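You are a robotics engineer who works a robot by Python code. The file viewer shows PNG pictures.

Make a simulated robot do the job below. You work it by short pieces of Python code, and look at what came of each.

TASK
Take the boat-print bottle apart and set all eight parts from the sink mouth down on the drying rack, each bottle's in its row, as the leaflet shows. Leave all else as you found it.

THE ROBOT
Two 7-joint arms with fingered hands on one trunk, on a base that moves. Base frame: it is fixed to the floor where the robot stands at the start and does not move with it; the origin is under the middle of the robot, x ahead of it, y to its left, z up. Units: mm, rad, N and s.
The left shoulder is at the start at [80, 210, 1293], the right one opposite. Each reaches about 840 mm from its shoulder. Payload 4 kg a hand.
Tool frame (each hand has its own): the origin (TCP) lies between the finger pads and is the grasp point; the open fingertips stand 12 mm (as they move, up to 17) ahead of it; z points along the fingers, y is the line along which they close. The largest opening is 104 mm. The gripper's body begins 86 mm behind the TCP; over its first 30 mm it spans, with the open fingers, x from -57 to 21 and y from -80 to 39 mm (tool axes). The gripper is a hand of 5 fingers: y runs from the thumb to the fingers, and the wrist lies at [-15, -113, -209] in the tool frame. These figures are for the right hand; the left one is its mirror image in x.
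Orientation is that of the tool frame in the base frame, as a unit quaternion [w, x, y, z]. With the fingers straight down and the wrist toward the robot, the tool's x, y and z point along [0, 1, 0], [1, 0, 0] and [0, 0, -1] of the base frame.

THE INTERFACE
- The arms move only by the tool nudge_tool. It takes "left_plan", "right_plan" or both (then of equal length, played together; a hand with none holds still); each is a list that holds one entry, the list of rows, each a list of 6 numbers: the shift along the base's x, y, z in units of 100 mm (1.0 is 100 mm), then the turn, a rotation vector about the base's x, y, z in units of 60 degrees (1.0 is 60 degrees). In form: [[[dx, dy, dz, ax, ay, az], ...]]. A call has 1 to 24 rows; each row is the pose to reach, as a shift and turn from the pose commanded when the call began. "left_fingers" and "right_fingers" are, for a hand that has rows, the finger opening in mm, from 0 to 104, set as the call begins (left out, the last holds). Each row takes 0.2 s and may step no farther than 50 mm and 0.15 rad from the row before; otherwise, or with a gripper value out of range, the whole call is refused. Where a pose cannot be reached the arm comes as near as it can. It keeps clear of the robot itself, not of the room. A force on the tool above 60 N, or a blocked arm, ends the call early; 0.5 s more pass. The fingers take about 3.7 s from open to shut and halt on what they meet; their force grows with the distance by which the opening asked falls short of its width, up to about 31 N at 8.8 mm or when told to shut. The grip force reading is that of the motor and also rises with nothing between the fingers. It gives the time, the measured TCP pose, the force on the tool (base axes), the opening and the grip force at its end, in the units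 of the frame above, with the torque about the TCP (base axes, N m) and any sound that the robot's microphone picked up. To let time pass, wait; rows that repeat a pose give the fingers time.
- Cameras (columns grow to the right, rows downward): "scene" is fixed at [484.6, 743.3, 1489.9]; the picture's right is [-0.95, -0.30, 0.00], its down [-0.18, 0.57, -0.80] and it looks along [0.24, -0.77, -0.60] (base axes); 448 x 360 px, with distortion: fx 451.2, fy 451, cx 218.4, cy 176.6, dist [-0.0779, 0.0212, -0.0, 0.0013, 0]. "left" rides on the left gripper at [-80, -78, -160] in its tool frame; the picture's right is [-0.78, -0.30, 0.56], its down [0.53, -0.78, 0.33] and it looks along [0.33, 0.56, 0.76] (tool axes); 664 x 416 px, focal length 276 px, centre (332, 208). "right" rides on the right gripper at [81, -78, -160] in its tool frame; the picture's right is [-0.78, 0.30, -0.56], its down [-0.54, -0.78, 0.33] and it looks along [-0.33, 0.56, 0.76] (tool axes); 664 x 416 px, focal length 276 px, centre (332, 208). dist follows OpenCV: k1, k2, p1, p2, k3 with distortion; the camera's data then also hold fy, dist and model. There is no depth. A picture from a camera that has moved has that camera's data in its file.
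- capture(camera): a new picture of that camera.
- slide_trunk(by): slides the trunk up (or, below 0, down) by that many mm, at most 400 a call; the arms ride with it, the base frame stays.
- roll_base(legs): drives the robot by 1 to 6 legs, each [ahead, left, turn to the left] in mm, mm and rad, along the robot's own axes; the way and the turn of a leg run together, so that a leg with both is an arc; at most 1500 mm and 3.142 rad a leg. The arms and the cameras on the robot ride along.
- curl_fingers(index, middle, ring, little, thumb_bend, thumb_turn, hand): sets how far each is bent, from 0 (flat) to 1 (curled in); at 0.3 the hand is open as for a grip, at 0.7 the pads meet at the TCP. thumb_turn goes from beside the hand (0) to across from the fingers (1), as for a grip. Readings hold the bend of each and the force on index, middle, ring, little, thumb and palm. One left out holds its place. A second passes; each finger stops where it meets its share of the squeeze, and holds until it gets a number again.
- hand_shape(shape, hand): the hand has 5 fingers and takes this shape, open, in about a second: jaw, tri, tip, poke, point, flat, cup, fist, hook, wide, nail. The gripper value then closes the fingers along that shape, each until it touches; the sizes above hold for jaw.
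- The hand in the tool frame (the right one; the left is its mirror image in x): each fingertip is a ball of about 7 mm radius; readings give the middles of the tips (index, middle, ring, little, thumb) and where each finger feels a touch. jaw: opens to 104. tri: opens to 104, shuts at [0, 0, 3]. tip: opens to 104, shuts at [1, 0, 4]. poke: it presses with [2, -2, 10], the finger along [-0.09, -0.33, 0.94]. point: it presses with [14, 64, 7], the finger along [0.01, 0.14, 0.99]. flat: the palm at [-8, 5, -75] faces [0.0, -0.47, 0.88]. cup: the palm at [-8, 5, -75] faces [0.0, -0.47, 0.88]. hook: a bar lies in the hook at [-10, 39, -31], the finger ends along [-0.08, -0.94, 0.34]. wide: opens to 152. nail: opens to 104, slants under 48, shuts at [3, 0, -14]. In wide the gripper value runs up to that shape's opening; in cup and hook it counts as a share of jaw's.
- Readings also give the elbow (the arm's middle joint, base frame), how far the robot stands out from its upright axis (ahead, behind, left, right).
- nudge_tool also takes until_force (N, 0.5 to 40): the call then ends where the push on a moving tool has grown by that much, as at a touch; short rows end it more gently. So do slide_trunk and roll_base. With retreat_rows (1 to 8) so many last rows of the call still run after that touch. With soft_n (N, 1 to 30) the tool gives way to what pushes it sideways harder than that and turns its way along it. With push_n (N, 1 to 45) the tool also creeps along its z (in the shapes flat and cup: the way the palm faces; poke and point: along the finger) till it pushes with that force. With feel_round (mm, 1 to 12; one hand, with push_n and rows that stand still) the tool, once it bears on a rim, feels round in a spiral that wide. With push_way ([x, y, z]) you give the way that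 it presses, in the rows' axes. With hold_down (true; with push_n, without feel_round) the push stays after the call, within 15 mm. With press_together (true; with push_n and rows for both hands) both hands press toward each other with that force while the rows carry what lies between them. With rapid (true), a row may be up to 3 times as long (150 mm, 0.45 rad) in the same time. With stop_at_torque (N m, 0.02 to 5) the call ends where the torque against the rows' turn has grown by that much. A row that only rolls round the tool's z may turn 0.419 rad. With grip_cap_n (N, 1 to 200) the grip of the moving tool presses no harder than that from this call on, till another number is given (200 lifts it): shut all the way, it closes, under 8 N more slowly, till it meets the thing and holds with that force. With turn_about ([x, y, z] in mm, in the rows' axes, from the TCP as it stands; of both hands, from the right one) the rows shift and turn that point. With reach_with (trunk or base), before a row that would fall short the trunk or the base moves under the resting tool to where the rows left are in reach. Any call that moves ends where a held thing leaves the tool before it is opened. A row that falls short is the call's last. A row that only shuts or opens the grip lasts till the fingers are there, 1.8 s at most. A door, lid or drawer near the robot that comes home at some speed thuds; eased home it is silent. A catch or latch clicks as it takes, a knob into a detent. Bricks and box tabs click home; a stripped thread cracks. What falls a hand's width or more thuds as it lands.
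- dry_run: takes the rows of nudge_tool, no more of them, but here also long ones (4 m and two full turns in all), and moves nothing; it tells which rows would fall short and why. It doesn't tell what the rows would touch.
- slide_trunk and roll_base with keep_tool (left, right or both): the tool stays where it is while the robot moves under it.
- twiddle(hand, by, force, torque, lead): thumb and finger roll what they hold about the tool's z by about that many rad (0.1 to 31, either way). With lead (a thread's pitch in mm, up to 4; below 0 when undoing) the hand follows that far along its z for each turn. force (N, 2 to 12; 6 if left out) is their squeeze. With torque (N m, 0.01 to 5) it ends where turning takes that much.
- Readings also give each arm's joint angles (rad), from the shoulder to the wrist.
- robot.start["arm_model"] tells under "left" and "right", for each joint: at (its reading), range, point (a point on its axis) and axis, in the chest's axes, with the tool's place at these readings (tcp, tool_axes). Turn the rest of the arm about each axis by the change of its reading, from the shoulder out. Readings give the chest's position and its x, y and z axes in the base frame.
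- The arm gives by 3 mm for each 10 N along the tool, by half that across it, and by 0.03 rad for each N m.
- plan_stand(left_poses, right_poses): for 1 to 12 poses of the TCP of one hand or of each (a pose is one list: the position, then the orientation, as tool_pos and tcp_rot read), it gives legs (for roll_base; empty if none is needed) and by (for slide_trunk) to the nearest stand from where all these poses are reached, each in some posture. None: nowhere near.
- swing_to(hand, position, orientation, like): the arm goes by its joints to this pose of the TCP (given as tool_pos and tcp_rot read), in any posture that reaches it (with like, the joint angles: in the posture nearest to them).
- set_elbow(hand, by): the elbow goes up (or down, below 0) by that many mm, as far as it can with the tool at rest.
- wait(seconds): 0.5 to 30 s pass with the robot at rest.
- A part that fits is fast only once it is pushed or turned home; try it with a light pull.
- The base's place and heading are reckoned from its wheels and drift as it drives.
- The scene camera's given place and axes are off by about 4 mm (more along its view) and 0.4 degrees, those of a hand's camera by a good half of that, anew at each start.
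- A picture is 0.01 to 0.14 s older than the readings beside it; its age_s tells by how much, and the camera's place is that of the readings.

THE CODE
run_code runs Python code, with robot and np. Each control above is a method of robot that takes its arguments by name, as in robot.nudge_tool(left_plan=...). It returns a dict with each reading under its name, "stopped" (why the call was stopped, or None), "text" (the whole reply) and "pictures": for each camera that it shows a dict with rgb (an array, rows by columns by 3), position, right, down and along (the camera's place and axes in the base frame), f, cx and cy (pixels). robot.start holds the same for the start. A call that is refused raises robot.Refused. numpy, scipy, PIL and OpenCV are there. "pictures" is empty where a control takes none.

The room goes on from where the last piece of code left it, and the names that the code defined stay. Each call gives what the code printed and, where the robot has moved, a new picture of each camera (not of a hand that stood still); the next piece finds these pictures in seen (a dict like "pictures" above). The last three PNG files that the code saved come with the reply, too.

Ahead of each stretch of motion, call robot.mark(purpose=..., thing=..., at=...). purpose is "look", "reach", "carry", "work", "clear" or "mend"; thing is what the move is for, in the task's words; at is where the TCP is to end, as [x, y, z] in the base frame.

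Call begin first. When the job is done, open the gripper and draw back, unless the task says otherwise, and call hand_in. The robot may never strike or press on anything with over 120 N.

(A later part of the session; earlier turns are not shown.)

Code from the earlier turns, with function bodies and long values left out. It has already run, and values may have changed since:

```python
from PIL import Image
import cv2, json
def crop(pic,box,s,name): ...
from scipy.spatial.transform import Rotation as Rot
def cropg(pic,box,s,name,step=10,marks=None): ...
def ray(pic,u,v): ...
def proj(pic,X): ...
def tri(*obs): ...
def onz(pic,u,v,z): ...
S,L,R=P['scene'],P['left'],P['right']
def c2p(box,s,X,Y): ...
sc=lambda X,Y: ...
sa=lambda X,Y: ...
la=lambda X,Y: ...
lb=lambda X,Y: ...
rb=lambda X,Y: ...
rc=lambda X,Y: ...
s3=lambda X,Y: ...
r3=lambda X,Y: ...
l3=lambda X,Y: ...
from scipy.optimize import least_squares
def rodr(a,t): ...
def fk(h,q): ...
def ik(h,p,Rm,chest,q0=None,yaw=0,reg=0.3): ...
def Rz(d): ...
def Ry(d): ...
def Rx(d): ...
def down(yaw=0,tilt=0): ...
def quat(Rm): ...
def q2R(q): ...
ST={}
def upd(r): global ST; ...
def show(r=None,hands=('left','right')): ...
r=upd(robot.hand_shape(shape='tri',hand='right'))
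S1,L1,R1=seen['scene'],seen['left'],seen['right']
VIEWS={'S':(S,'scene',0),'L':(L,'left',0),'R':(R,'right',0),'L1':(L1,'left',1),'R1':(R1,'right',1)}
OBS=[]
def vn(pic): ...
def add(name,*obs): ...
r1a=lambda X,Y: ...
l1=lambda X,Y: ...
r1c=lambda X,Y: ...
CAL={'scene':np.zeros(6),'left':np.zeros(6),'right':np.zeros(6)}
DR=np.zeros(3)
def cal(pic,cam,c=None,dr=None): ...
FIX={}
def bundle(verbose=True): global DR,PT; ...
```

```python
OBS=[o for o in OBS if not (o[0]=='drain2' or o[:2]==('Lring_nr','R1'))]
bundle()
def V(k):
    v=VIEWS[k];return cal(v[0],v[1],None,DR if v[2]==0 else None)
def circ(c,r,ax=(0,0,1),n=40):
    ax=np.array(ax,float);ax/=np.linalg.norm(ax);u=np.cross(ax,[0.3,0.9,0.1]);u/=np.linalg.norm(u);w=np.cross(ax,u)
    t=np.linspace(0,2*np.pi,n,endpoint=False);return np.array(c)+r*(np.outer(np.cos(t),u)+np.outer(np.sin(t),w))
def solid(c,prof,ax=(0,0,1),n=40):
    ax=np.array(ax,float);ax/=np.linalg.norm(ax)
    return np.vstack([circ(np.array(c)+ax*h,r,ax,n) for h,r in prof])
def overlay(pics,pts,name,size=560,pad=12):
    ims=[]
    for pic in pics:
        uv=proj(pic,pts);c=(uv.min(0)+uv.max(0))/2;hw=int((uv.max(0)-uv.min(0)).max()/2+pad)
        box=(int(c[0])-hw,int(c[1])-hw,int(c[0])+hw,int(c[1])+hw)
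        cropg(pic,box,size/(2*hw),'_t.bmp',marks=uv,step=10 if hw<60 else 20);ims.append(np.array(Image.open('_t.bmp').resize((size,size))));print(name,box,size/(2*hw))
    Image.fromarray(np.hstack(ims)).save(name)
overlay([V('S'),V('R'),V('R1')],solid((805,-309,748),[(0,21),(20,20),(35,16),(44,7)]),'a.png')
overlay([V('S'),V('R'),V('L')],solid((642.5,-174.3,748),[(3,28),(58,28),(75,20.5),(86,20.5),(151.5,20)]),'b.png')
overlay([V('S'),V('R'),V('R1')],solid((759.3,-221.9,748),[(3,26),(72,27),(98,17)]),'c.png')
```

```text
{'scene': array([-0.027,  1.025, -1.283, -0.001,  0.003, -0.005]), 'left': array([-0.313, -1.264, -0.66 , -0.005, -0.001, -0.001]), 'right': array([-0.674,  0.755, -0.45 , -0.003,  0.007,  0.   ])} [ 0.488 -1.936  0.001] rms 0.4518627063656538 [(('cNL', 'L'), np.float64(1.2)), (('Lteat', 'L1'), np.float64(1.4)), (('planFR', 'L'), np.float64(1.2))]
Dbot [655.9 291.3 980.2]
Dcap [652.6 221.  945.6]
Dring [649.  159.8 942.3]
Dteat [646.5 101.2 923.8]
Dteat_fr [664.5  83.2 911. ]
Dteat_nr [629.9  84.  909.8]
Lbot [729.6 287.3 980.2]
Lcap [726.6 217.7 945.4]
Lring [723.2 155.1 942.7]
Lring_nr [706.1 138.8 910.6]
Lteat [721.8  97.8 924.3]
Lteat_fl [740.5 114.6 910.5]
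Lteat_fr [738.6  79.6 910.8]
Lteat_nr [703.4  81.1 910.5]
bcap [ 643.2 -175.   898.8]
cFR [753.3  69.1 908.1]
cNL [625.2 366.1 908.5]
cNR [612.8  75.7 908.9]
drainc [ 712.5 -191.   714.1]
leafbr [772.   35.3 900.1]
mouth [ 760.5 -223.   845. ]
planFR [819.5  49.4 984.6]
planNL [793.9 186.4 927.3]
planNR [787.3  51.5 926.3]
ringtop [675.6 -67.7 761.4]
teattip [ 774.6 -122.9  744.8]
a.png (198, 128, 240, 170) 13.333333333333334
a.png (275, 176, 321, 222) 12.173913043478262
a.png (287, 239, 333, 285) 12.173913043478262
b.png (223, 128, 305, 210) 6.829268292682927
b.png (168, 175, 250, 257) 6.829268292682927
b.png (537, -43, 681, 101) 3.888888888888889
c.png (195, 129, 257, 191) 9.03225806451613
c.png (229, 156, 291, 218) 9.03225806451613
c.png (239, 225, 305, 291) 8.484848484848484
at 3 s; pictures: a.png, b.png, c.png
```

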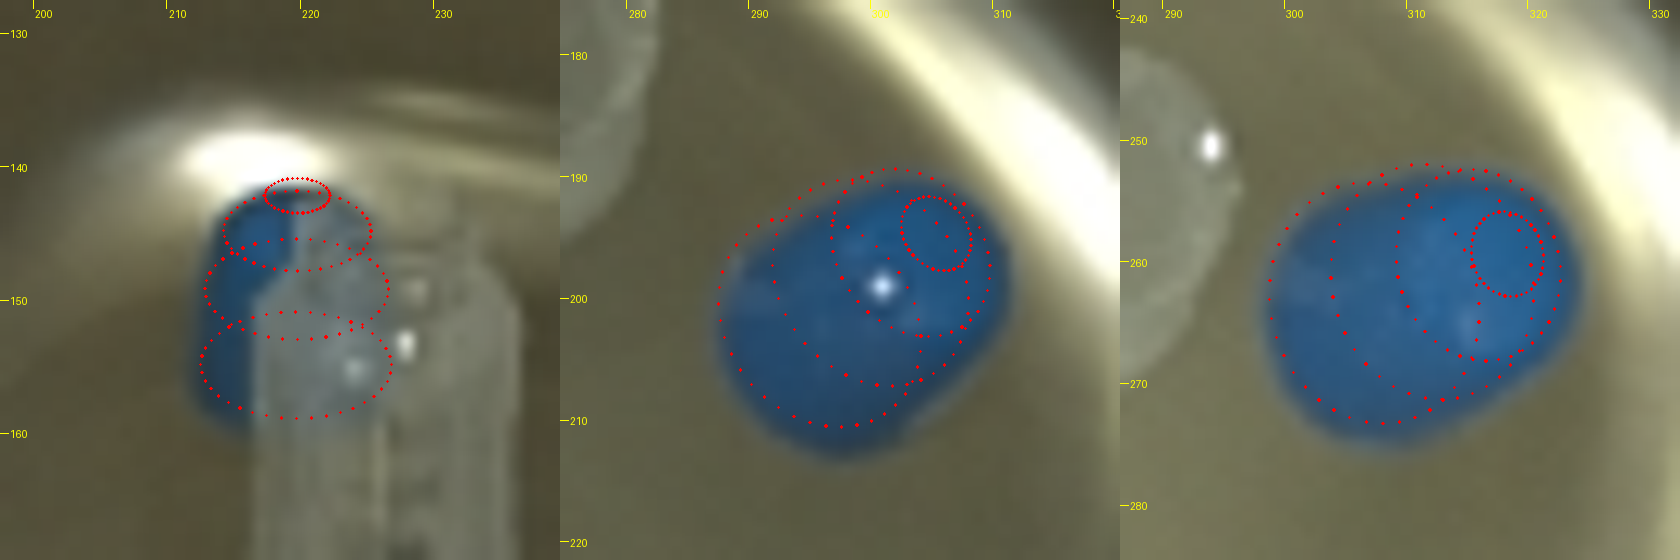

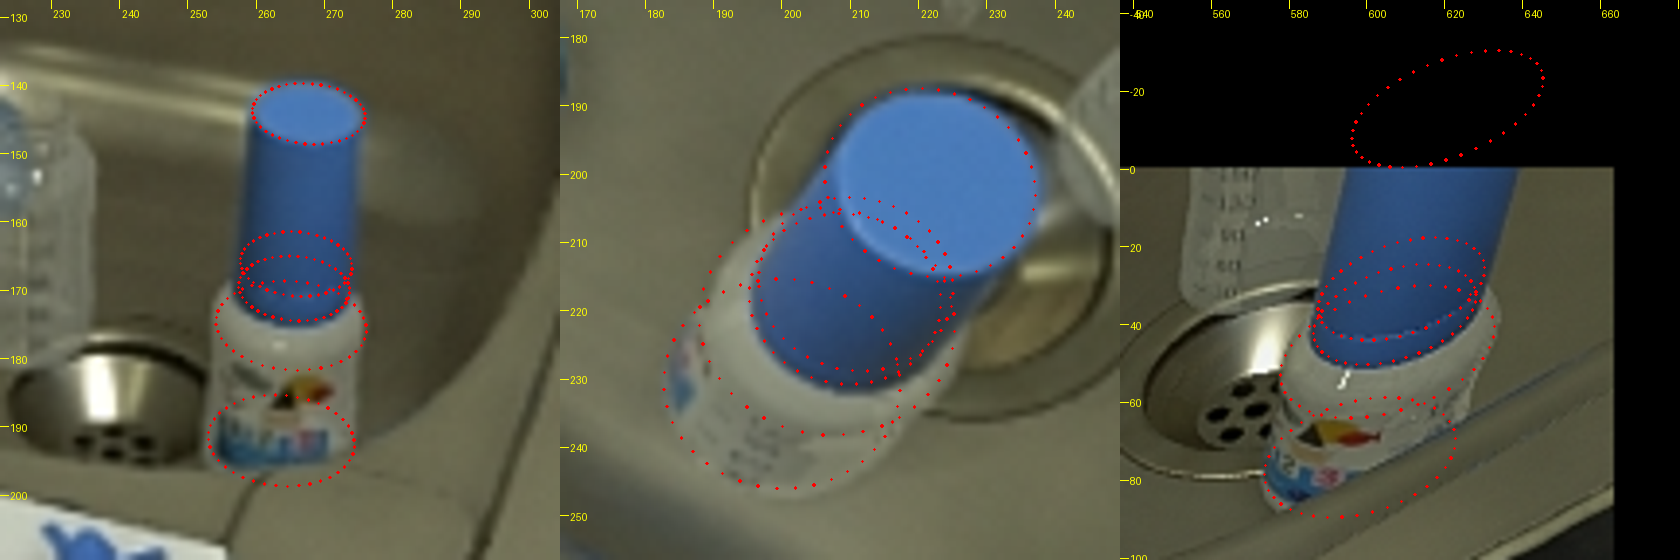

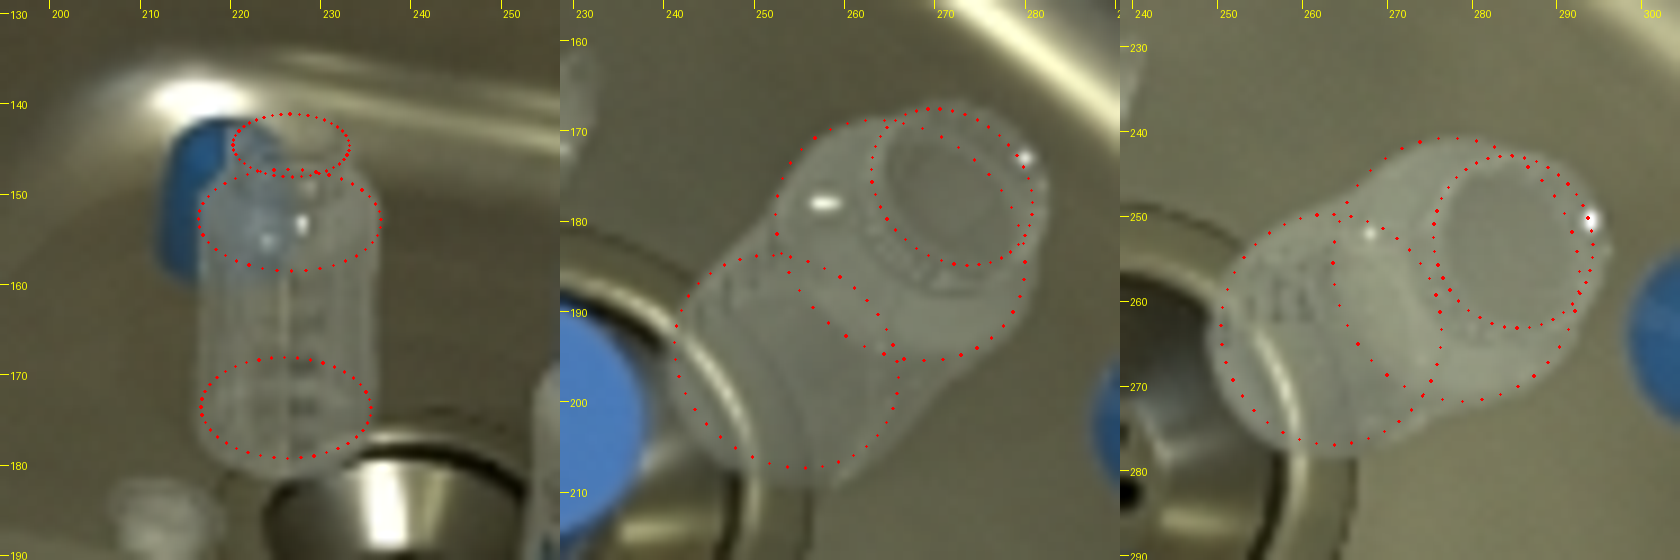

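```python
from scipy.spatial.transform import Slerp
def meas(h): return np.array(ST[h+'_tool_pos'],float),q2R(ST[h+'_tcp_rot'])
CMD={h:meas(h) for h in ('left','right')}
def sync(*hs):
    for h in hs: CMD[h]=meas(h)
def dense(start,wps,blend=25):
    ps=[np.array(start[0],float)]+[np.array(w[0],float) for w in wps];Rs=[start[1]]
    for w in wps: Rs.append(Rs[-1] if w[1] is None else w[1])
    RR=Rot.from_matrix(Rs)
    seg=[max(np.linalg.norm(ps[i+1]-ps[i]),(RR[i+1]*RR[i].inv()).magnitude()*333,1e-3) for i in range(len(wps))]
    s=np.r_[0,np.cumsum(seg)];u=np.linspace(0,s[-1],400)
    Pp=np.stack([np.interp(u,s,[p[k] for p in ps]) for k in range(3)],1)
    w=int(min(blend/(s[-1]/399),150))
    if w>0 and len(wps)>1:
        Q=Pp.copy()
        for i in range(400):
            k=min(w,i,399-i);Q[i]=Pp[i-k:i+k+1].mean(0)
        Pp=Q
    return u,Pp,Slerp(s,RR)
def timing(n,ease=True):
    v=np.ones(n)
    if ease and n>=4: v[0]=.5;v[-1]=.35;v[-2]=.75
    return np.cumsum(v)/v.sum()
def mkrows(plans,step=42,n=None,blend=25,hold=0):
    D={h:dense(CMD[h],w,blend) for h,w in plans.items()}
    if n is None:
        Lm=max(d[0][-1] for d in D.values());n=int(np.ceil(Lm/step));n=n+2 if n>=2 else 1;n=min(n,24-hold)
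    t=np.r_[timing(n),np.ones(hold)];rows={};poses={}
    for h,(u,Pp,sl) in D.items():
        uu=np.clip(t*u[-1],0,u[-1]);p=np.stack([np.interp(uu,u,Pp[:,k]) for k in range(3)],1);Rr=sl(uu)
        rv=(Rr*Rot.from_matrix(CMD[h][1]).inv()).as_rotvec()
        rows[h]=np.c_[(p-CMD[h][0])/100,rv/np.radians(60)].tolist();poses[h]=list(zip(p,Rr.as_matrix()))
    return rows,poses
def go(left=None,right=None,lf=None,rf=None,step=42,n=None,blend=25,hold=0,dry=False,**kw):
    plans={h:w for h,w in (('left',left),('right',right)) if w is not None}
    rows,poses=mkrows(plans,step,n,blend,hold);a={h+'_plan':[v] for h,v in rows.items()}
    if dry:
        print(robot.dry_run(**a)['text'])
        for h in poses:
            q=ST[h+'_joint angles']
            for i,(p,Rm) in enumerate(poses[h]):
                q,e,pts=ik(h,p,Rm,np.array(ST['chest position']),q)
                if i%3==0 or i==len(poses[h])-1: print(h,i,p.round(),round(e,1),q.round(2),'el',pts[3].round(),'wr',pts[5].round())
        return
    if lf is not None:a['left_fingers']=lf
    if rf is not None:a['right_fingers']=rf
    r=upd(robot.nudge_tool(**a,**kw))
    for h in plans:
        CMD[h]=poses[h][-1]
        if r['stopped'] or 'push_n' in kw or 'soft_n' in kw: sync(h)
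    show(r,list(plans));return r
def stay(h): return [CMD[h]]
def side(psi,th,flip=False):
    # left hand; z heading psi, pitched up by th (down if flipped); little finger down (up if flipped)
    B=np.array([[0,0,-1],[0,1,0],[1,0,0.]]).T
    B=Ry(-th)@B
    if flip:B=Rx(180)@B
    return Rz(psi)@B
ch=np.array([118,80,1293.])
for hp in [(520,340,1090),(500,300,1080)]:
  for cz in (1293,1380):
    q=ST['right_joint angles'];print(hp,cz)
    for yw in range(0,181,30):
        q,e,pts=ik('right',hp,down(yw),np.r_[ch[:2],cz],q);print('  ',yw,round(e,1),q.round(2),pts[3].round())
go(left=[((520,330,1040),side(-50,25))],right=[((806,-311,945),down(0))],dry=True)
```

```text
(520, 340, 1090) 1293
   0 0.0 [-0.92  1.11 -0.44  1.03 -0.2  -1.83  1.1 ] [ 359.   72. 1143.]
   30 0.0 [-0.78  1.01 -0.46  1.25  0.03 -1.66  0.63] [ 375.   36. 1119.]
   60 0.0 [-0.67  0.99 -0.41  1.27  0.36 -1.53  0.09] [ 389.   14. 1114.]
   90 0.0 [-0.63  1.06 -0.34  1.09  0.69 -1.54 -0.5 ] [ 403.   15. 1132.]
   120 0.0 [-0.66  1.23 -0.3   0.72  0.9  -1.66 -1.09] [ 417.   36. 1177.]
   150 4.7 [-0.77  1.55 -0.31  0.05  0.94 -1.74 -1.76] [ 414.   75. 1270.]
   180 36.5 [-0.82  1.57 -0.55  0.05  1.06 -1.89 -2.19] [ 408.   81. 1277.]
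(520, 340, 1090) 1380
   0 0.0 [-0.91  0.96 -0.49  0.99 -0.21 -1.67  1.2 ] [ 348.   50. 1194.]
   30 0.0 [-0.74  0.85 -0.54  1.21 -0.   -1.46  0.7 ] [ 360.    8. 1170.]
   60 0.0 [-0.62  0.84 -0.52  1.23  0.35 -1.32  0.1 ] [ 374.  -16. 1167.]
   90 0.0 [-0.58  0.92 -0.46  1.05  0.73 -1.34 -0.55] [ 391.  -12. 1186.]
   120 0.0 [-0.63  1.11 -0.4   0.67  0.96 -1.49 -1.18] [ 410.   18. 1231.]
   150 8.1 [-0.77  1.41 -0.42  0.05  1.04 -1.61 -1.85] [ 411.   68. 1315.]
   180 39.0 [-0.81  1.43 -0.68  0.05  1.17 -1.75 -2.26] [ 406.   76. 1325.]
(500, 300, 1080) 1293
   0 0.0 [-0.87  0.97 -0.47  1.28 -0.23 -1.93  1.08] [ 356.   46. 1110.]
   30 0.0 [-0.72  0.89 -0.48  1.47  0.01 -1.74  0.62] [ 368.    9. 1090.]
   60 0.0 [-0.6   0.87 -0.44  1.48  0.35 -1.61  0.1 ] [ 379.  -14. 1086.]
   90 0.0 [-0.55  0.94 -0.38  1.32  0.7  -1.62 -0.45] [ 396.  -15. 1101.]
   120 0.0 [-0.57  1.08 -0.35  1.01  0.95 -1.74 -1.  ] [ 414.    2. 1136.]
   150 0.0 [-0.65  1.29 -0.37  0.58  1.05 -1.89 -1.56] [ 425.   36. 1193.]
   180 8.1 [-0.8   1.54 -0.5   0.05  1.01 -1.98 -2.2 ] [ 410.   79. 1268.]
(500, 300, 1080) 1380
   0 0.0 [-0.85  0.81 -0.51  1.24 -0.25 -1.75  1.18] [ 338.   17. 1161.]
   30 0.0 [-0.68  0.71 -0.55  1.42 -0.04 -1.53  0.68] [ 345.  -24. 1142.]
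   60 0.0 [-0.53  0.7  -0.55  1.43  0.32 -1.38  0.09] [ 356.  -47. 1140.]
   90 0.0 [-0.48  0.79 -0.5   1.27  0.71 -1.41 -0.52] [ 377.  -45. 1157.]
   120 0.0 [-0.52  0.95 -0.47  0.96  0.98 -1.56 -1.1 ] [ 402.  -21. 1192.]
   150 0.0 [-0.64  1.18 -0.47  0.5   1.08 -1.74 -1.68] [ 418.   24. 1251.]
   180 12.3 [-0.8   1.4  -0.6   0.05  1.08 -1.84 -2.27] [ 407.   72. 1314.]
every row is in reach
left fingertips at the last pose, as now bent (base frame): [[564.0, 368.0, 1047.0], [570.0, 362.0, 1032.0], [573.0, 360.0, 1015.0], [563.0, 367.0, 993.0], [475.0, 291.0, 1041.0]]
right fingertips at the last pose, as now bent (base frame): [[864.0, -302.0, 943.0], [865.0, -319.0, 942.0], [797.0, -335.0, 997.0], [796.0, -347.0, 1002.0], [746.0, -310.0, 944.0]]
left 0 [ 553.  279. 1083.] 0.0 [ 0.22  0.47 -0.19  2.18  0.15 -1.97  0.11] el [ 309.  319. 1017.] wr [ 436.  304. 1289.]
left 3 [ 547.  288. 1076.] 0.0 [ 0.33  0.26  0.02  2.24  0.48 -1.75  0.14] el [249. 308. 998.] wr [ 403.  365. 1249.]
left 6 [ 542.  297. 1068.] 0.0 [ 0.45  0.03  0.16  2.19  0.84 -1.5   0.1 ] el [187. 282. 993.] wr [ 372.  411. 1191.]
left 9 [ 536.  306. 1060.] 0.0 [ 0.53 -0.15  0.22  2.07  1.21 -1.3   0.  ] el [142. 253. 999.] wr [ 346.  437. 1122.]
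left 12 [ 530.  315. 1053.] 0.0 [ 0.6  -0.27  0.19  1.9   1.58 -1.18 -0.13] el [ 115.  230. 1009.] wr [ 327.  440. 1048.]
left 15 [ 524.  324. 1045.] 0.0 [ 0.67 -0.34  0.1   1.72  1.93 -1.13 -0.26] el [ 103.  213. 1017.] wr [317. 422. 979.]
left 18 [ 520.  330. 1040.] 0.0 [ 0.73 -0.37  0.    1.6   2.17 -1.13 -0.33] el [ 100.  204. 1021.] wr [315. 397. 938.]
right 0 [ 669. -172. 1100.] 0.0 [ 0.26  0.77 -0.13  1.7   0.18 -1.82 -0.03] el [ 382. -183. 1064.] wr [ 556. -188. 1309.]
right 3 [ 693. -197. 1073.] 0.0 [ 0.29  0.75 -0.12  1.58  0.19 -1.69 -0.09] el [ 377. -188. 1061.] wr [ 580. -212. 1282.]
right 6 [ 717. -221. 1045.] 0.0 [ 0.32  0.76 -0.11  1.44  0.21 -1.56 -0.15] el [ 377. -194. 1063.] wr [ 604. -236. 1255.]
right 9 [ 741. -245. 1018.] 0.0 [ 0.35  0.79 -0.1   1.28  0.23 -1.44 -0.22] el [ 381. -200. 1068.] wr [ 628. -260. 1228.]
right 12 [ 765. -270.  991.] 0.0 [ 0.37  0.83 -0.09  1.09  0.25 -1.31 -0.28] el [ 389. -208. 1077.] wr [ 652. -285. 1200.]
right 15 [ 789. -294.  964.] 0.0 [ 0.39  0.9  -0.07  0.87  0.27 -1.17 -0.35] el [ 401. -216. 1093.] wr [ 676. -309. 1173.]
right 18 [ 806. -311.  945.] 0.0 [ 0.4   0.98 -0.06  0.68  0.3  -1.05 -0.41] el [ 413. -223. 1109.] wr [ 693. -326. 1154.]
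at 3 s; pictures: scene
```

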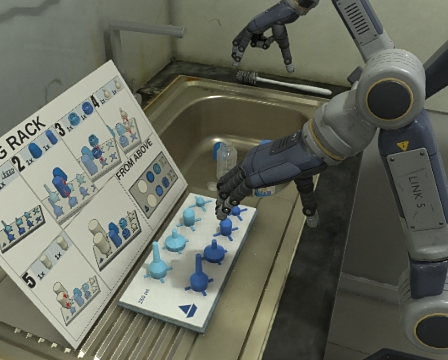

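```python
robot.mark(purpose='reach',thing='loose dome cap in the sink',at=[806,-311,764])
HOLD=(np.array([505,320,1040.]),side(-50,25))
r=go(left=[HOLD],right=[((806,-311,945),down(0))],rf=66,lf=88)
R2=r['pictures']['right']
r=upd(robot.slide_trunk(by=-115,keep_tool='left'));show(r)
CMD['right']=(CMD['right'][0]+[0,0,-115],CMD['right'][1])
```

```text
stopped None t 7.7 chest [117.3, 78.8, 1292.9]
left [505.4, 319.2, 1040.2] [0.765, 0.224, 0.489, -0.356] F [0.2, 0.5, -0.4] T [-0.01, -0.01, -0.03] gap 87.5 grip 0.0
   ff [0.0, 0.1, 0.1, 0.0, 0.0, 0.0] tips [[-5.8, 50.8, 4.6], [11.3, 51.2, 3.8], [27.4, 52.3, 0.0], [42.7, 52.4, -16.3], [-0.7, -51.9, 3.4]]
   q [0.707, -0.436, 0.028, 1.637, 2.196, -1.141, -0.349] elbow [85.4, 192.6, 1030.5]
right [805.1, -308.6, 946.5] [-0.002, 0.707, 0.707, 0.0] F [-0.1, -0.3, 1.0] T [0.0, -0.02, 0.02] gap 65.5 grip 0.0
   ff [0.0, 0.0, 0.0, 0.0, 0.0, 0.0] tips [[8.6, 39.9, 3.9], [-9.1, 40.3, 4.0], [-24.9, -6.5, -55.6], [-36.2, -8.1, -62.3], [0.2, -40.6, 3.4]]
   q [0.394, 0.969, -0.059, 0.71, 0.291, -1.073, -0.405] elbow [408.9, -221.7, 1104.8]
Traceback (most recent call last):
  File "code13", line 5, in <module>
    R2=r['pictures']['right']
       ~~~~~~~~~~~~~^^^^^^^^^
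KeyError: 'right'
at 8 s; pictures: scene, right, left
```

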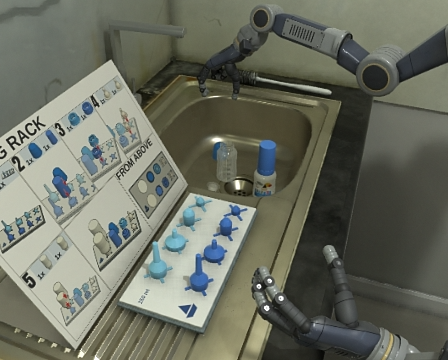

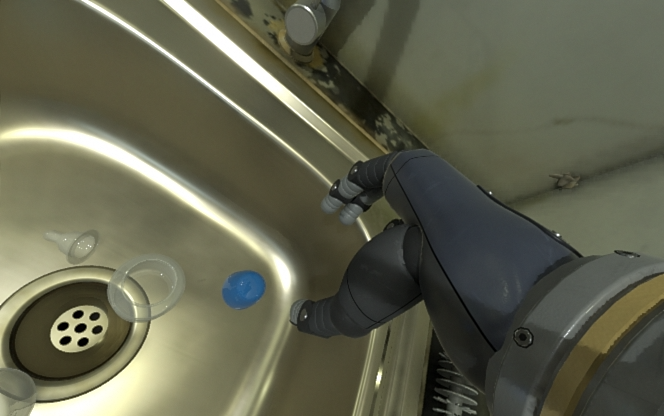

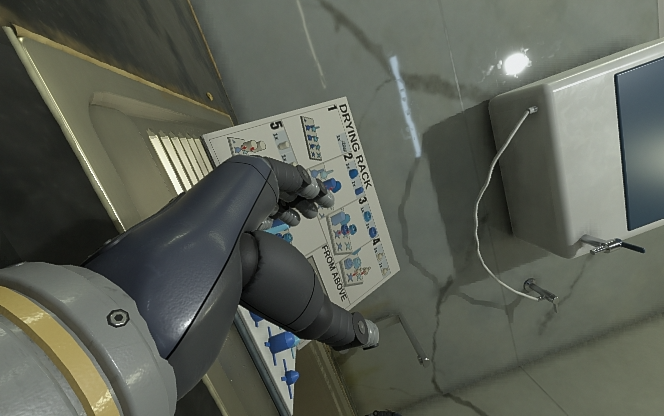

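```python
R2=seen['right'];VIEWS['R2']=(R2,'right',1)
cropg(R2,(30,210,280,360),6,'a.png')
cropg(seen['left'],(200,90,405,310),5,'b.png')
im=Image.open('b.png').rotate(70,expand=True);im.save('b.png')
```

```text
at 8 s; pictures: a.png, b.png
```

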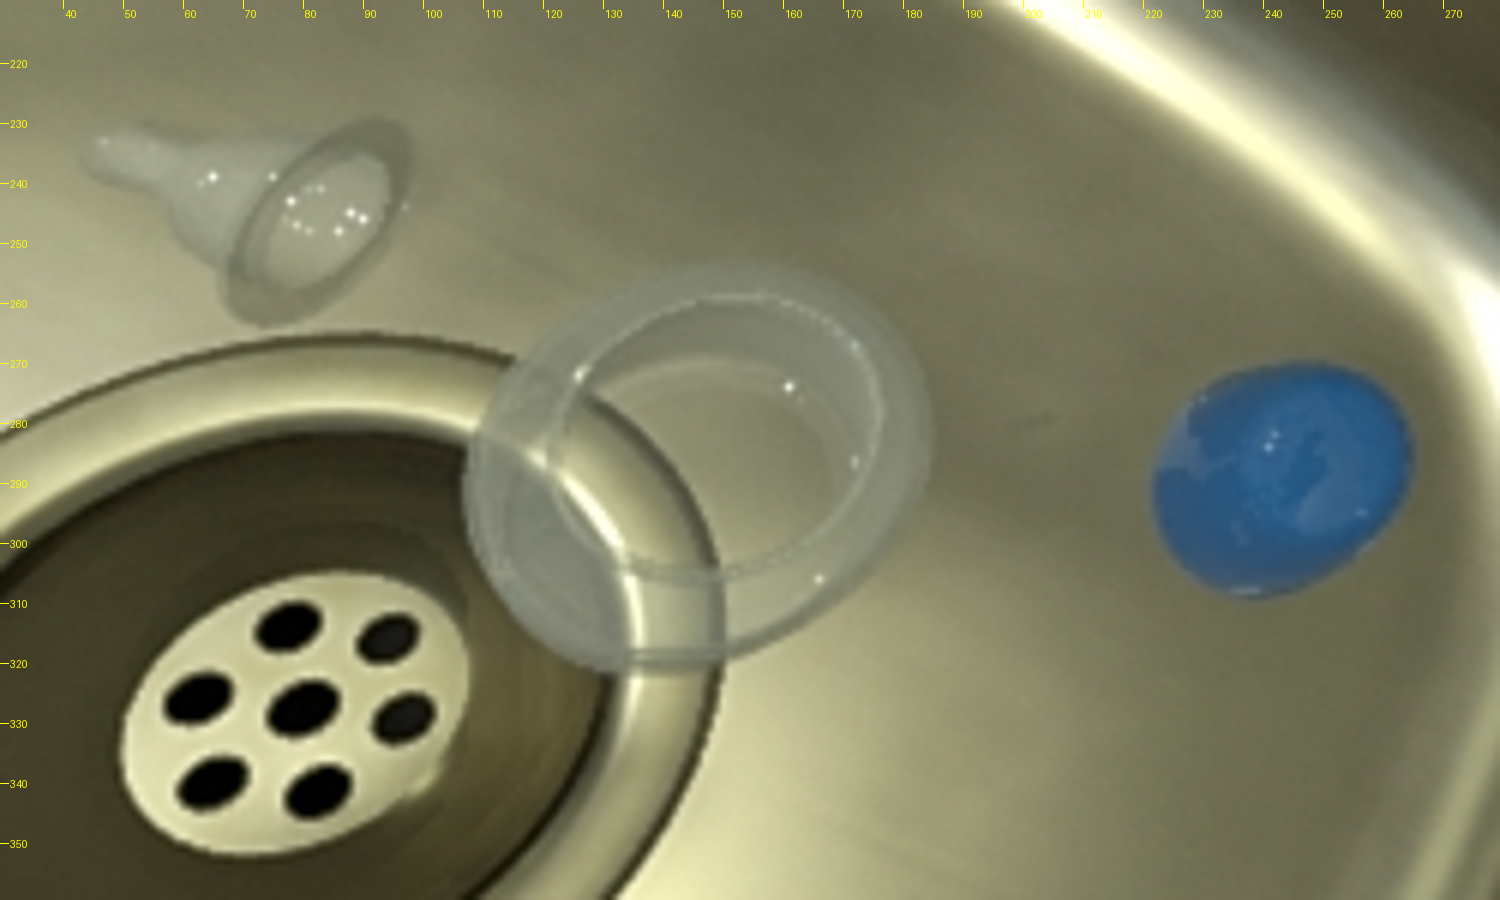

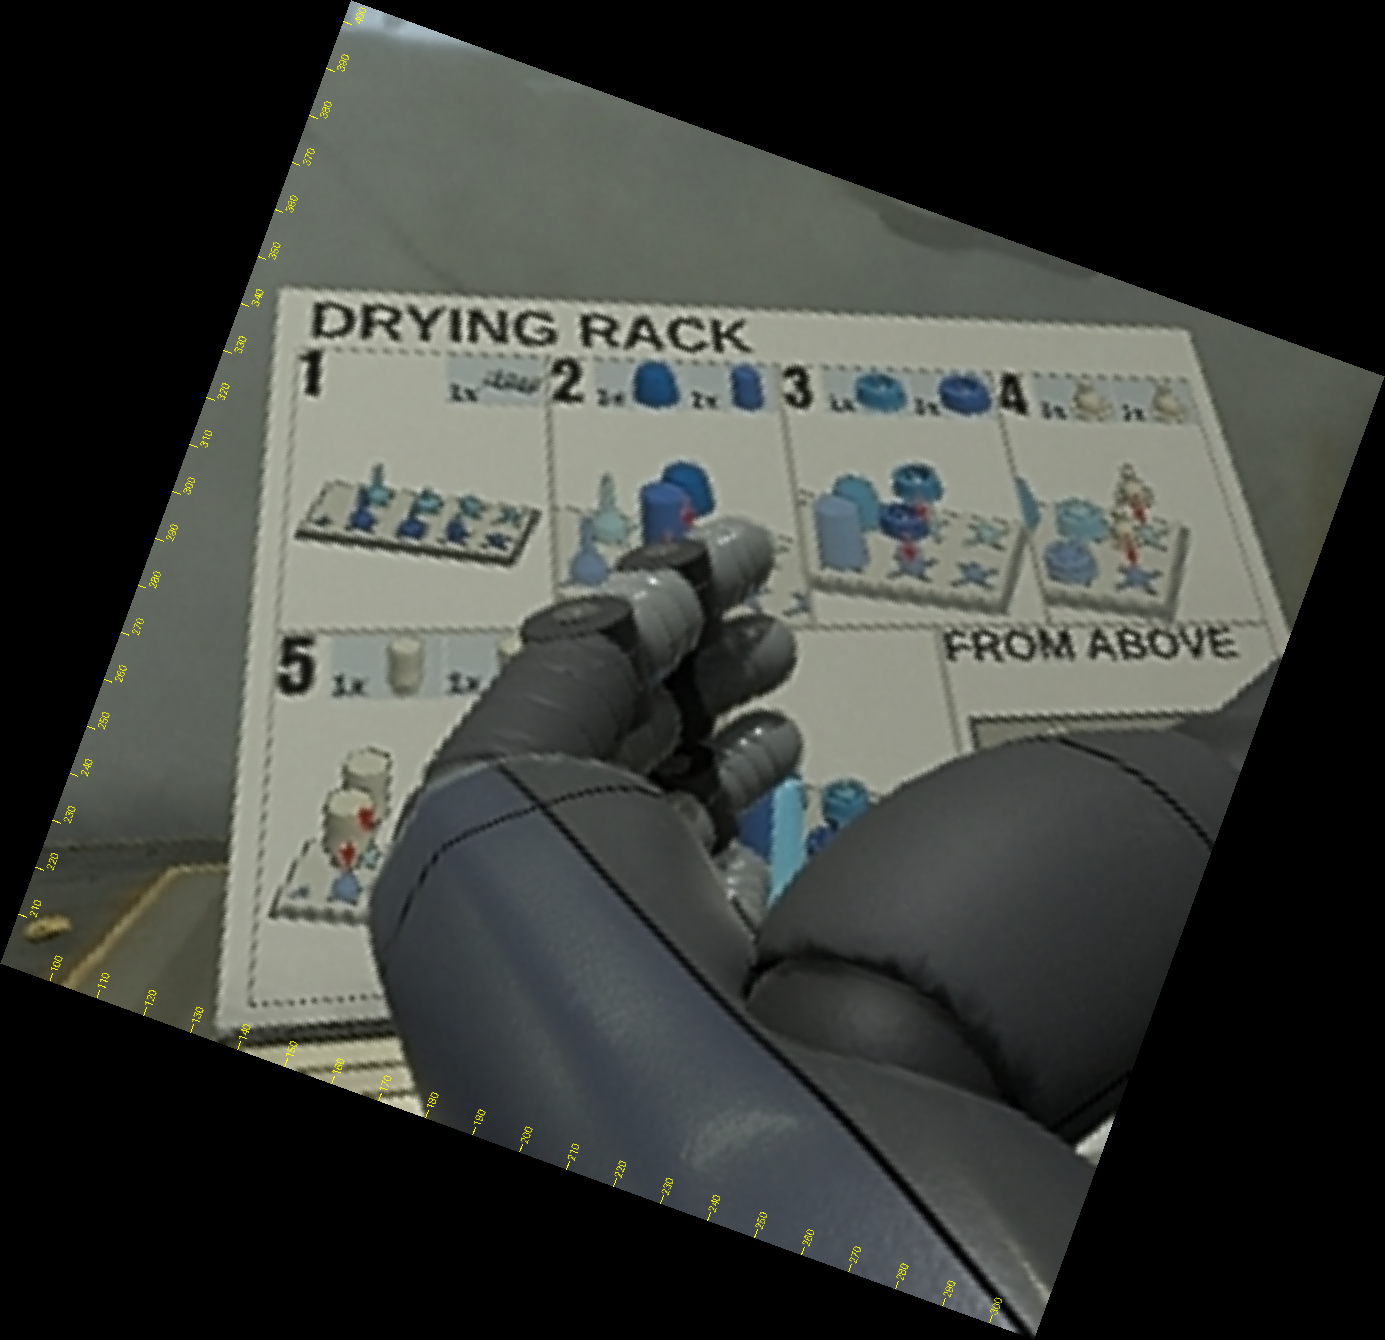

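```python
r2=lambda X,Y:(R2,)+c2p((30,210),6,X,Y)
add('drainc',r2(303,708));add('teattip',r2(108,152));add('mouth',r2(715,436))
add('dh1',r2(289,627),r1a(602,358));add('dh2',r2(388,639),r1a(645,366));add('dh3',r2(404,718),r1a(657,408));add('dh4',r2(318,792),r1a(626,443));add('dh5',r2(213,784),r1a(581,435),lb(600,481));add('dh6',r2(198,698),r1a(570,391),lb(575,445))
add('dh1',lb(620,401))
add('teatbase',r2(320,222),r1a(645,140),rc(731,141))
bundle();
def contour_fit(views,masks,prof_fn,x0,ax=(0,0,1)):
    ang=np.linspace(0,2*np.pi,32,endpoint=False);Dn=np.c_[np.cos(ang),np.sin(ang)]
    sup=[(m@Dn.T).max(0) for m in masks]
    def f(x):
        pts=prof_fn(x);return np.concatenate([(proj(v,pts)@Dn.T).max(0)-s for v,s in zip(views,sup)])
    r=least_squares(f,x0,loss='soft_l1',f_scale=0.5);return r.x,np.sqrt((r.fun**2).mean())
def bluemask(pic,box,th=25,s=4):
    a=np.asarray(pic['rgb']).astype(np.float32)[box[1]:box[3],box[0]:box[2]];a=cv2.resize(a,None,fx=s,fy=s,interpolation=cv2.INTER_LINEAR)
    m=((a[...,2]-a[...,0])>th).astype(np.uint8);c=max(cv2.findContours(m,cv2.RETR_EXTERNAL,cv2.CHAIN_APPROX_NONE)[0],key=cv2.contourArea)[:,0]
    return (c+0.5)/s-0.5+box[:2]
def domep(x): 
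    H=x[4];r=x[3];return solid(x[:3],[(0,r),(H*.45,r*.93),(H*.7,r*.82),(H*.88,r*.6),(H,r*.2)])
ms=[bluemask(R,(280,183,318,220)),bluemask(R1,(293,246,330,282)),bluemask(R2,(212,262,274,318))]
x,e=contour_fit([V('R'),V('R1'),V('R2')],ms,domep,[806,-311,742,22,47]);print(x,e)
overlay([V('S'),V('R1'),V('R2')],domep(x),'a.png')
def tipsW(h):
    p,Rm=meas(h);return np.array(ST[h+'_fingertips'])@Rm.T+p
def ball(pic,c,r=7): return circ(c,r,np.array(c)-pic['position'],16)
overlay([V('R2')],np.vstack([ball(R2,c) for c in tipsW('right')[[0,1,4]]]),'b.png',size=900)
```

```text
{'scene': array([ 0.623,  1.248, -0.872, -0.   ,  0.003, -0.005]), 'left': array([-0.576, -1.567, -1.079, -0.006, -0.001, -0.   ]), 'right': array([-0.824,  0.845,  0.099, -0.002,  0.006, -0.001])} [ 0.707 -1.885  0.001] rms 1.205072878169186 [(('cNL', 'L'), np.float64(1.2)), (('Lteat', 'L1'), np.float64(1.4)), (('mouth', 'R'), np.float64(1.0)), (('planFR', 'L'), np.float64(1.2)), (('dh1', 'R2'), np.float64(1.0)), (('dh1', 'R1'), np.float64(2.9)), (('dh5', 'L'), np.float64(9.0)), (('dh6', 'R1'), np.float64(2.0)), (('dh6', 'L'), np.float64(3.9)), (('dh1', 'L'), np.float64(4.6))]
Dbot [655.6 291.4 980.5]
Dcap [652.3 221.1 945.9]
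Dring [648.7 159.9 942.6]
Dteat [646.2 101.3 924. ]
Dteat_fr [664.1  83.2 911.2]
Dteat_nr [629.6  84.1 910.1]
Lbot [729.2 287.3 980.5]
Lcap [726.2 217.7 945.7]
Lring [722.8 155.2 943. ]
Lring_nr [705.7 138.9 910.9]
Lteat [721.5  97.8 924.5]
Lteat_fl [740.1 114.7 910.7]
Lteat_fr [738.1  79.7 911. ]
Lteat_nr [703.1  81.2 910.7]
bcap [ 643.3 -174.6  899.1]
cFR [752.9  69.2 908.4]
cNL [624.8 366.2 909. ]
cNR [612.4  75.8 909.2]
dh1 [ 722.2 -183.1  726.9]
dh2 [ 726.1 -194.2  714.2]
dh3 [ 716.4 -203.8  714. ]
dh4 [ 702.9 -200.1  713.9]
dh5 [ 699.6 -186.3  711.4]
dh6 [ 710. -178.  723.]
drainc [ 712.8 -190.6  714.1]
leafbr [771.6  35.5 900.4]
mouth [ 759.  -221.6  847. ]
planFR [819.   49.6 984.8]
planNL [793.4 186.5 927.5]
planNR [786.7  51.7 926.6]
ringtop [675.6 -67.5 761.4]
teatbase [ 774.6 -152.9  758.9]
teattip [ 773.  -121.8  747.4]
[ 805.822 -311.782  742.033   21.825   51.739] 0.21581824327205
a.png (198, 129, 240, 171) 13.333333333333334
a.png (287, 239, 335, 287) 11.666666666666666
a.png (210, 256, 276, 322) 8.484848484848484
b.png (248, 187, 400, 339) 5.921052631578948
at 8 s; pictures: a.png, b.png
```

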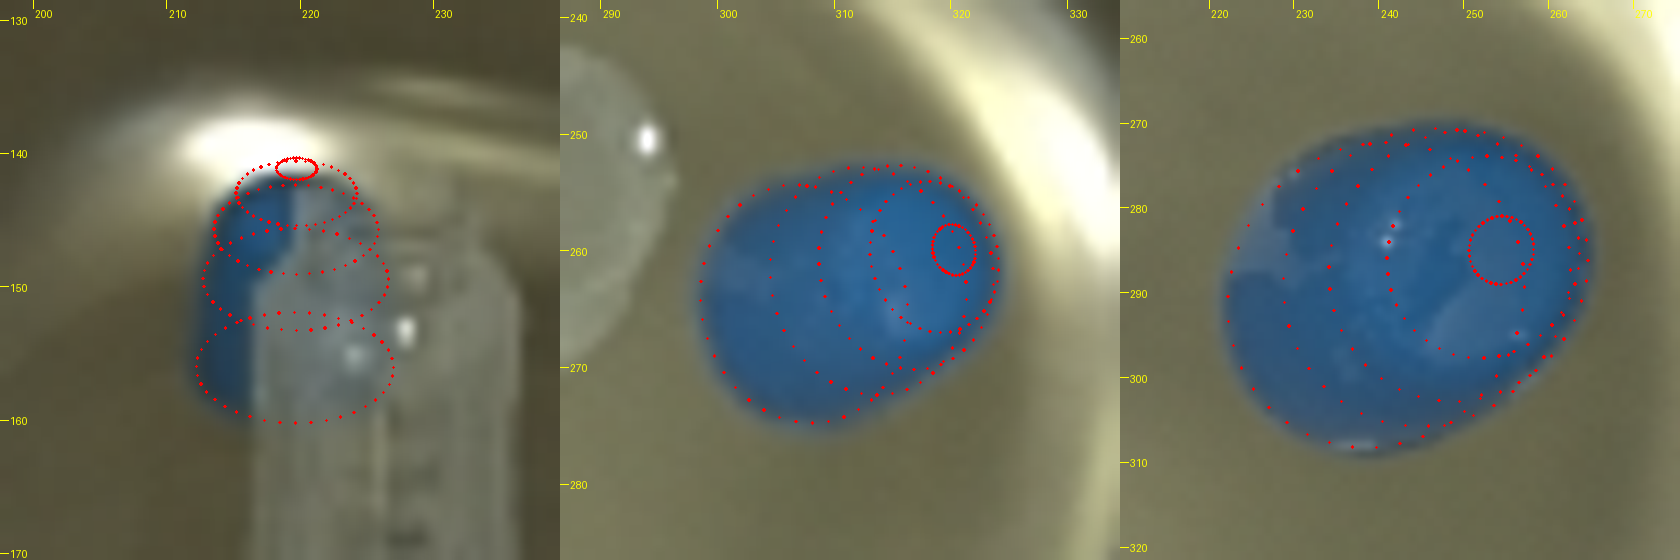

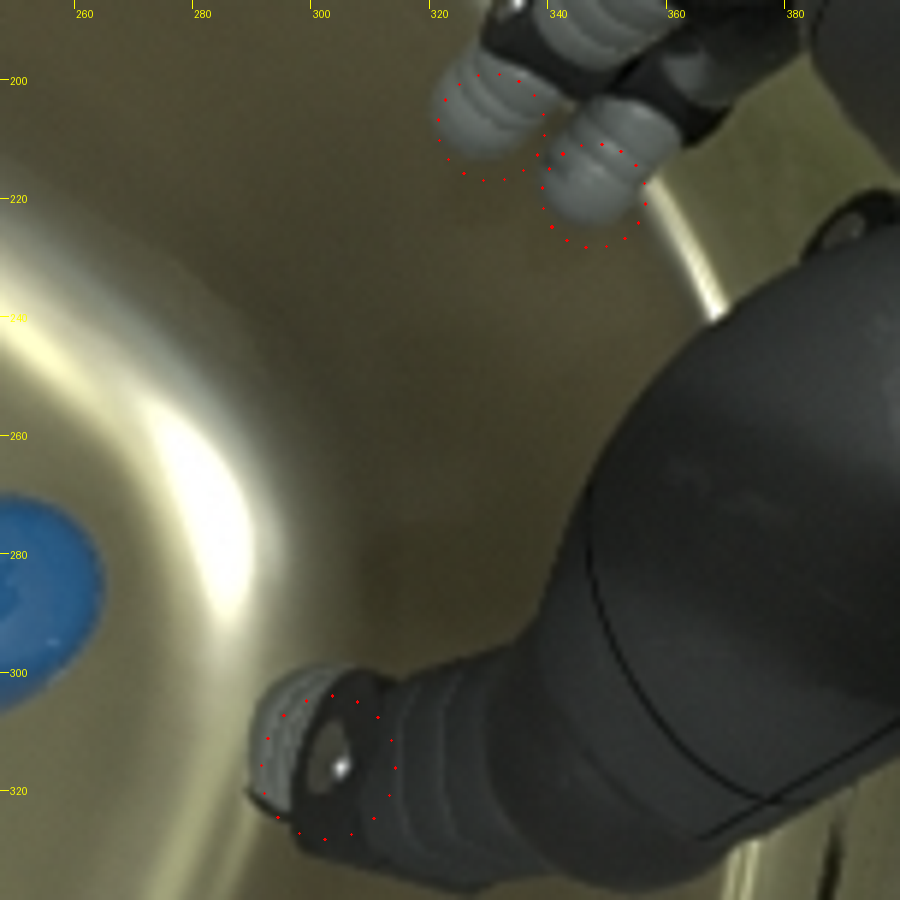

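```python
OBS=[o for o in OBS if not (o[0].startswith('dh') and o[1]=='L')]
def cap(c):
    r=robot.capture(camera=c);return r['pictures'][c]
r=robot.capture(camera='right');print(r.keys());print(r['text'][:300])
def intool(pic,p,Rm):
    o=dict(pic);o.update(position=Rm.T@(pic['position']-p),right=Rm.T@pic['right'],down=Rm.T@pic['down'],along=Rm.T@pic['along']);return o
for h,pics in (('right',(R,R2,r['pictures']['right'])),('left',(L,cap('left')))):
    for i,pic in enumerate(pics):
        s=robot.start if i==0 else ST
        o=intool(pic,np.array(s[h+'_tool_pos']),q2R(s[h+'_tcp_rot']));print(h,o['position'],o['right'],o['down'],o['along'])
L2=cap('left')
TC={}
al=np.array([-0.333,0.5555,0.762]);al/=np.linalg.norm(al);rt=np.array([-0.777,0.296,-0.5555]);rt-=al*(rt@al);rt/=np.linalg.norm(rt)
TC['right']=dict(position=np.array([80.5,-78.3,-159.7]),right=rt,down=np.cross(al,rt),along=al,f=275.9,cx=332.,cy=208.)
M=np.array([-1,1,1.]);TC['left']=dict(position=np.array([-80.5,-78.3,-159.7]),right=-rt*M,down=np.cross(al,rt)*M,along=al*M,f=275.9,cx=332.,cy=208.)
def TV(h,pic,c=None):
    o=cal(TC[h],h,c);o['rgb']=pic['rgb'];return o
def tipov(h,pic,tips,name,c=None):
    v=TV(h,pic,c);overlay([v],np.vstack([ball(v,t) for t in tips]),name,size=800);print(proj(v,tips))
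tipov('right',R2,[[8.6,40.2,4],[-8.9,40.2,4],[0.2,-40.6,3.4]],'a.png',np.zeros(6))
tipov('right',R,[[6,58.6,3],[-11,59.3,4],[-28,59.6,0],[0,-60,2]],'b.png',np.zeros(6))
tipov('left',L2,ST['left_fingertips'],'c.png',np.zeros(6))
```

```text
dict_keys(['stopped', 'text', 'taken', 'pictures'])
taken
right [  80.155  -79.155 -160.651] [-0.776  0.296 -0.557] [-0.536 -0.776  0.333] [-0.334  0.557  0.76 ]
right [  79.951  -77.851 -159.155] [-0.776  0.295 -0.557] [-0.535 -0.776  0.334] [-0.334  0.557  0.76 ]
right [  79.951  -77.851 -159.155] [-0.776  0.295 -0.557] [-0.535 -0.776  0.334] [-0.334  0.557  0.76 ]
left [ -80.812  -79.235 -158.676] [-0.777 -0.294  0.557] [ 0.533 -0.777  0.334] [0.335 0.557 0.76 ]
left [ -80.104  -78.25  -161.66 ] [-0.776 -0.297  0.556] [ 0.534 -0.779  0.329] [0.336 0.552 0.763]
a.png (249, 188, 401, 340) 5.2631578947368425
[[332.043 209.086]
 [349.07  220.762]
 [304.676 316.97 ]]
b.png (231, 173, 433, 375) 3.9603960396039604
[[341.887 192.786]
 [356.917 203.797]
 [374.889 212.692]
 [294.381 350.328]]
c.png (226, 180, 406, 360) 4.444444444444445
[[325.762 200.913]
 [309.08  211.474]
 [291.468 219.194]
 [264.186 222.859]
 [366.612 335.404]]
at 8 s; pictures: a.png, b.png, c.png
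```

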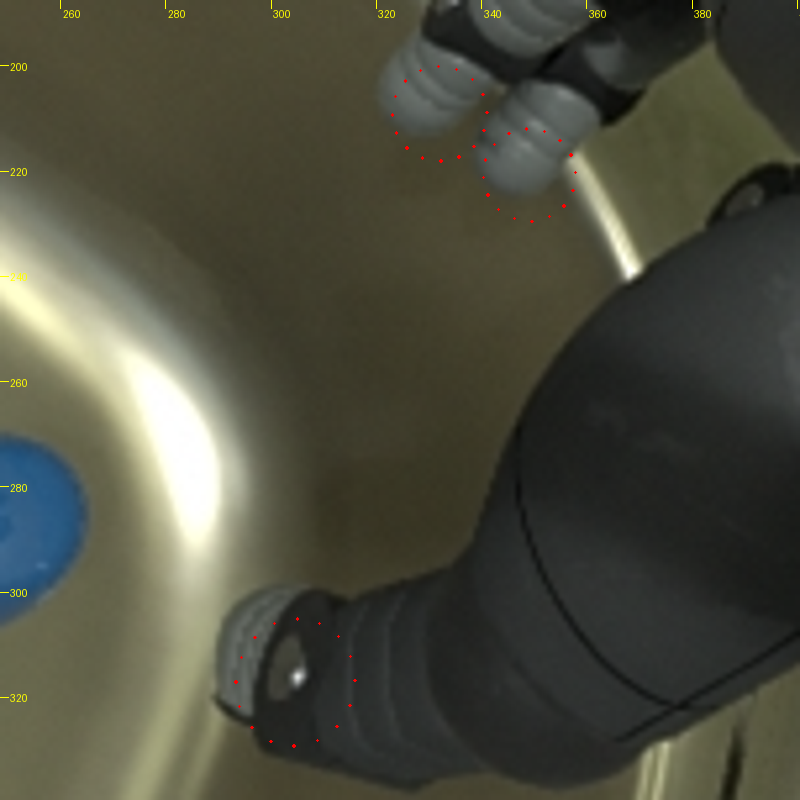

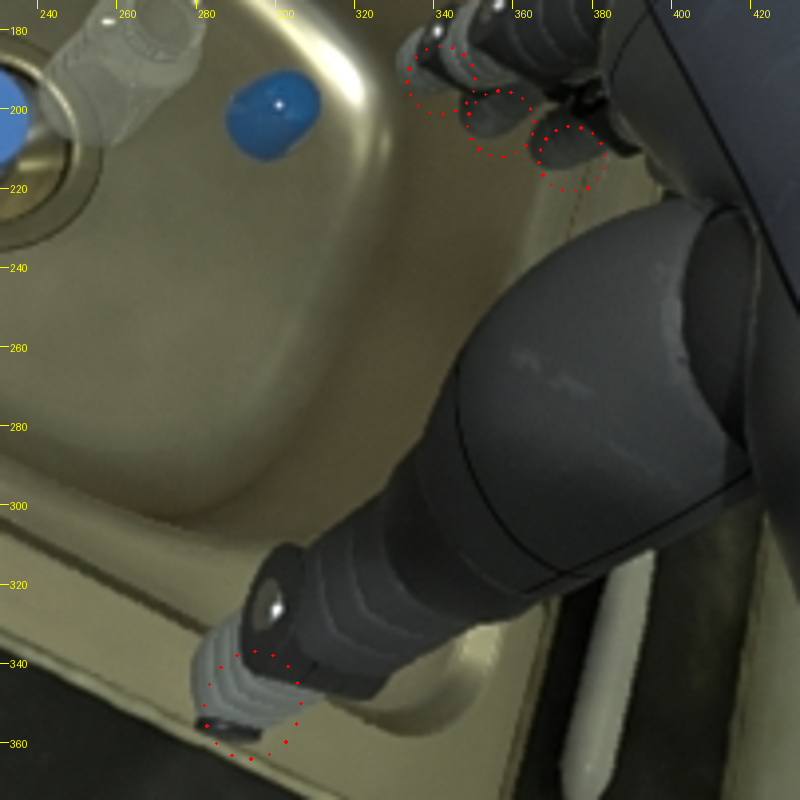

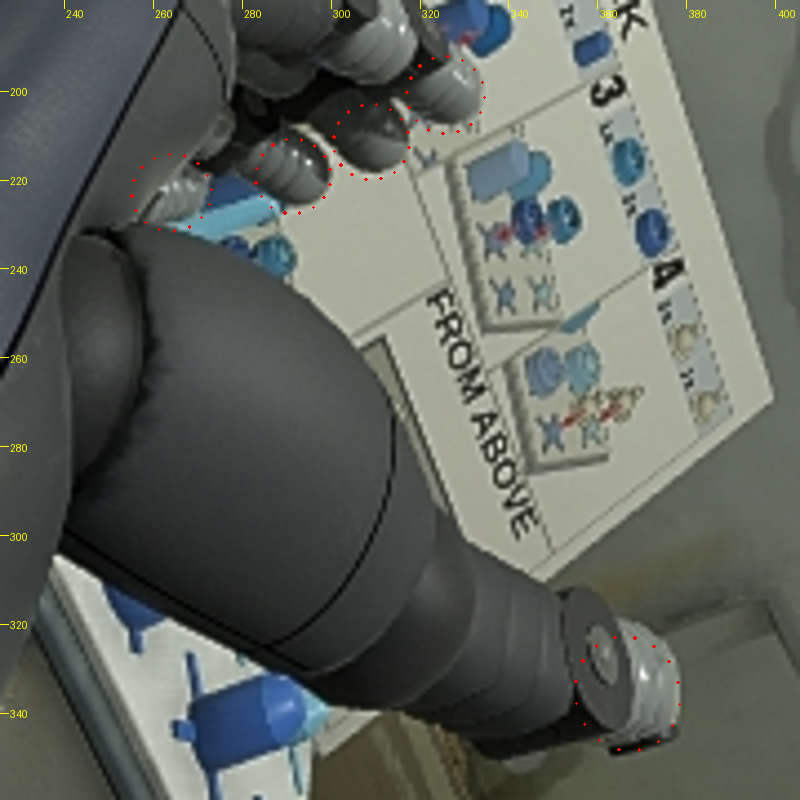

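```python
VIEWS['TR']=(TC['right'],'right',1);VIEWS['TL']=(TC['left'],'left',1)
for n,p,off in [('tri',[8.6,40.2,4],(-2.6,-4.4)),('trm',[-8.9,40.2,4],(-1.8,-4.6)),('trt',[0.2,-40.6,3.4],(-3.0,-4.2)),('trr',[-28,59.6,0],(-1.4,-4.4))]:
    FIX[n]=(np.array(p,float),0.5);add(n,(TC['right'],)+tuple(proj(TC['right'],p)[0]+off))
for n,p,off in [('tli',[-5.8,50.8,4.6],(-0.6,-1.0)),('tlm',[11.3,51.2,3.8],(-0.2,-0.8)),('tlr',[27.4,52.3,0],(-0.2,-0.6)),('tlt',[-0.7,-51.9,3.4],(-0.3,-1.0))]:
    FIX[n]=(np.array(p,float),0.5);add(n,(TC['left'],)+tuple(proj(TC['left'],p)[0]+off))
bundle()
x,e=contour_fit([V('R'),V('R1'),V('R2')],ms,domep,[806,-311,742,22,47]);print(x,e)
```

```text
{'scene': array([ 0.082,  1.68 , -1.403, -0.   ,  0.005, -0.005]), 'left': array([ 0.352, -0.726, -1.075, -0.005, -0.   , -0.   ]), 'right': array([ 1.349,  2.61 ,  0.943, -0.003,  0.001,  0.   ])} [ 0.665 -2.256  0.001] rms 0.41322319787093575 [(('cNL', 'L'), np.float64(1.2)), (('Lteat', 'L1'), np.float64(1.3)), (('planFR', 'L'), np.float64(1.0))]
Dbot [654.9 290.9 979.4]
Dcap [651.5 220.4 944.8]
Dring [647.9 159.2 941.6]
Dteat [645.3 100.6 923.1]
Dteat_fr [663.3  82.5 910.4]
Dteat_nr [628.7  83.3 909.1]
Lbot [728.6 286.8 979.3]
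Lcap [725.5 217.1 944.5]
Lring [722.1 154.4 941.9]
Lring_nr [705.  138.1 909.8]
Lteat [720.7  97.1 923.4]
Lteat_fl [739.3 113.9 909.7]
Lteat_fr [737.4  78.9 910. ]
Lteat_nr [702.3  80.4 909.7]
bcap [ 642.  -176.1  898. ]
cFR [752.1  68.3 907.3]
cNL [624.1 365.7 907.6]
cNR [611.6  75.  908.2]
dh1 [ 721.1 -181.9  710.8]
dh2 [ 724.5 -195.3  711.4]
dh3 [ 714.7 -204.9  711.1]
dh4 [ 701.2 -201.2  711.2]
dh5 [ 697.7 -187.8  710.4]
dh6 [ 707.8 -178.1  711.3]
drainc [ 711.2 -191.7  713.3]
leafbr [770.8  34.5 899.3]
mouth [ 758.1 -223.4  845.1]
planFR [818.7  48.4 983.4]
planNL [792.8 185.7 926.3]
planNR [786.1  50.7 925.5]
ringtop [673.8 -68.3 761.4]
teatbase [ 773.5 -153.9  756.4]
teattip [ 771.7 -122.8  746.3]
tli [-5.8 51.   4.4]
tlm [11.2 51.3  3.8]
tlr [27.4 52.3  0. ]
tlt [ -0.9 -52.2   3.5]
tri [ 8.9 40.1  4.2]
trm [-8.8 40.4  3.9]
trr [-28.   59.8  -0.2]
trt [  0.3 -40.9   3.5]
[ 805.111 -313.856  738.221   22.063   51.781] 0.24084019545150276
at 8 s; pictures: none, as the robot has not moved
```

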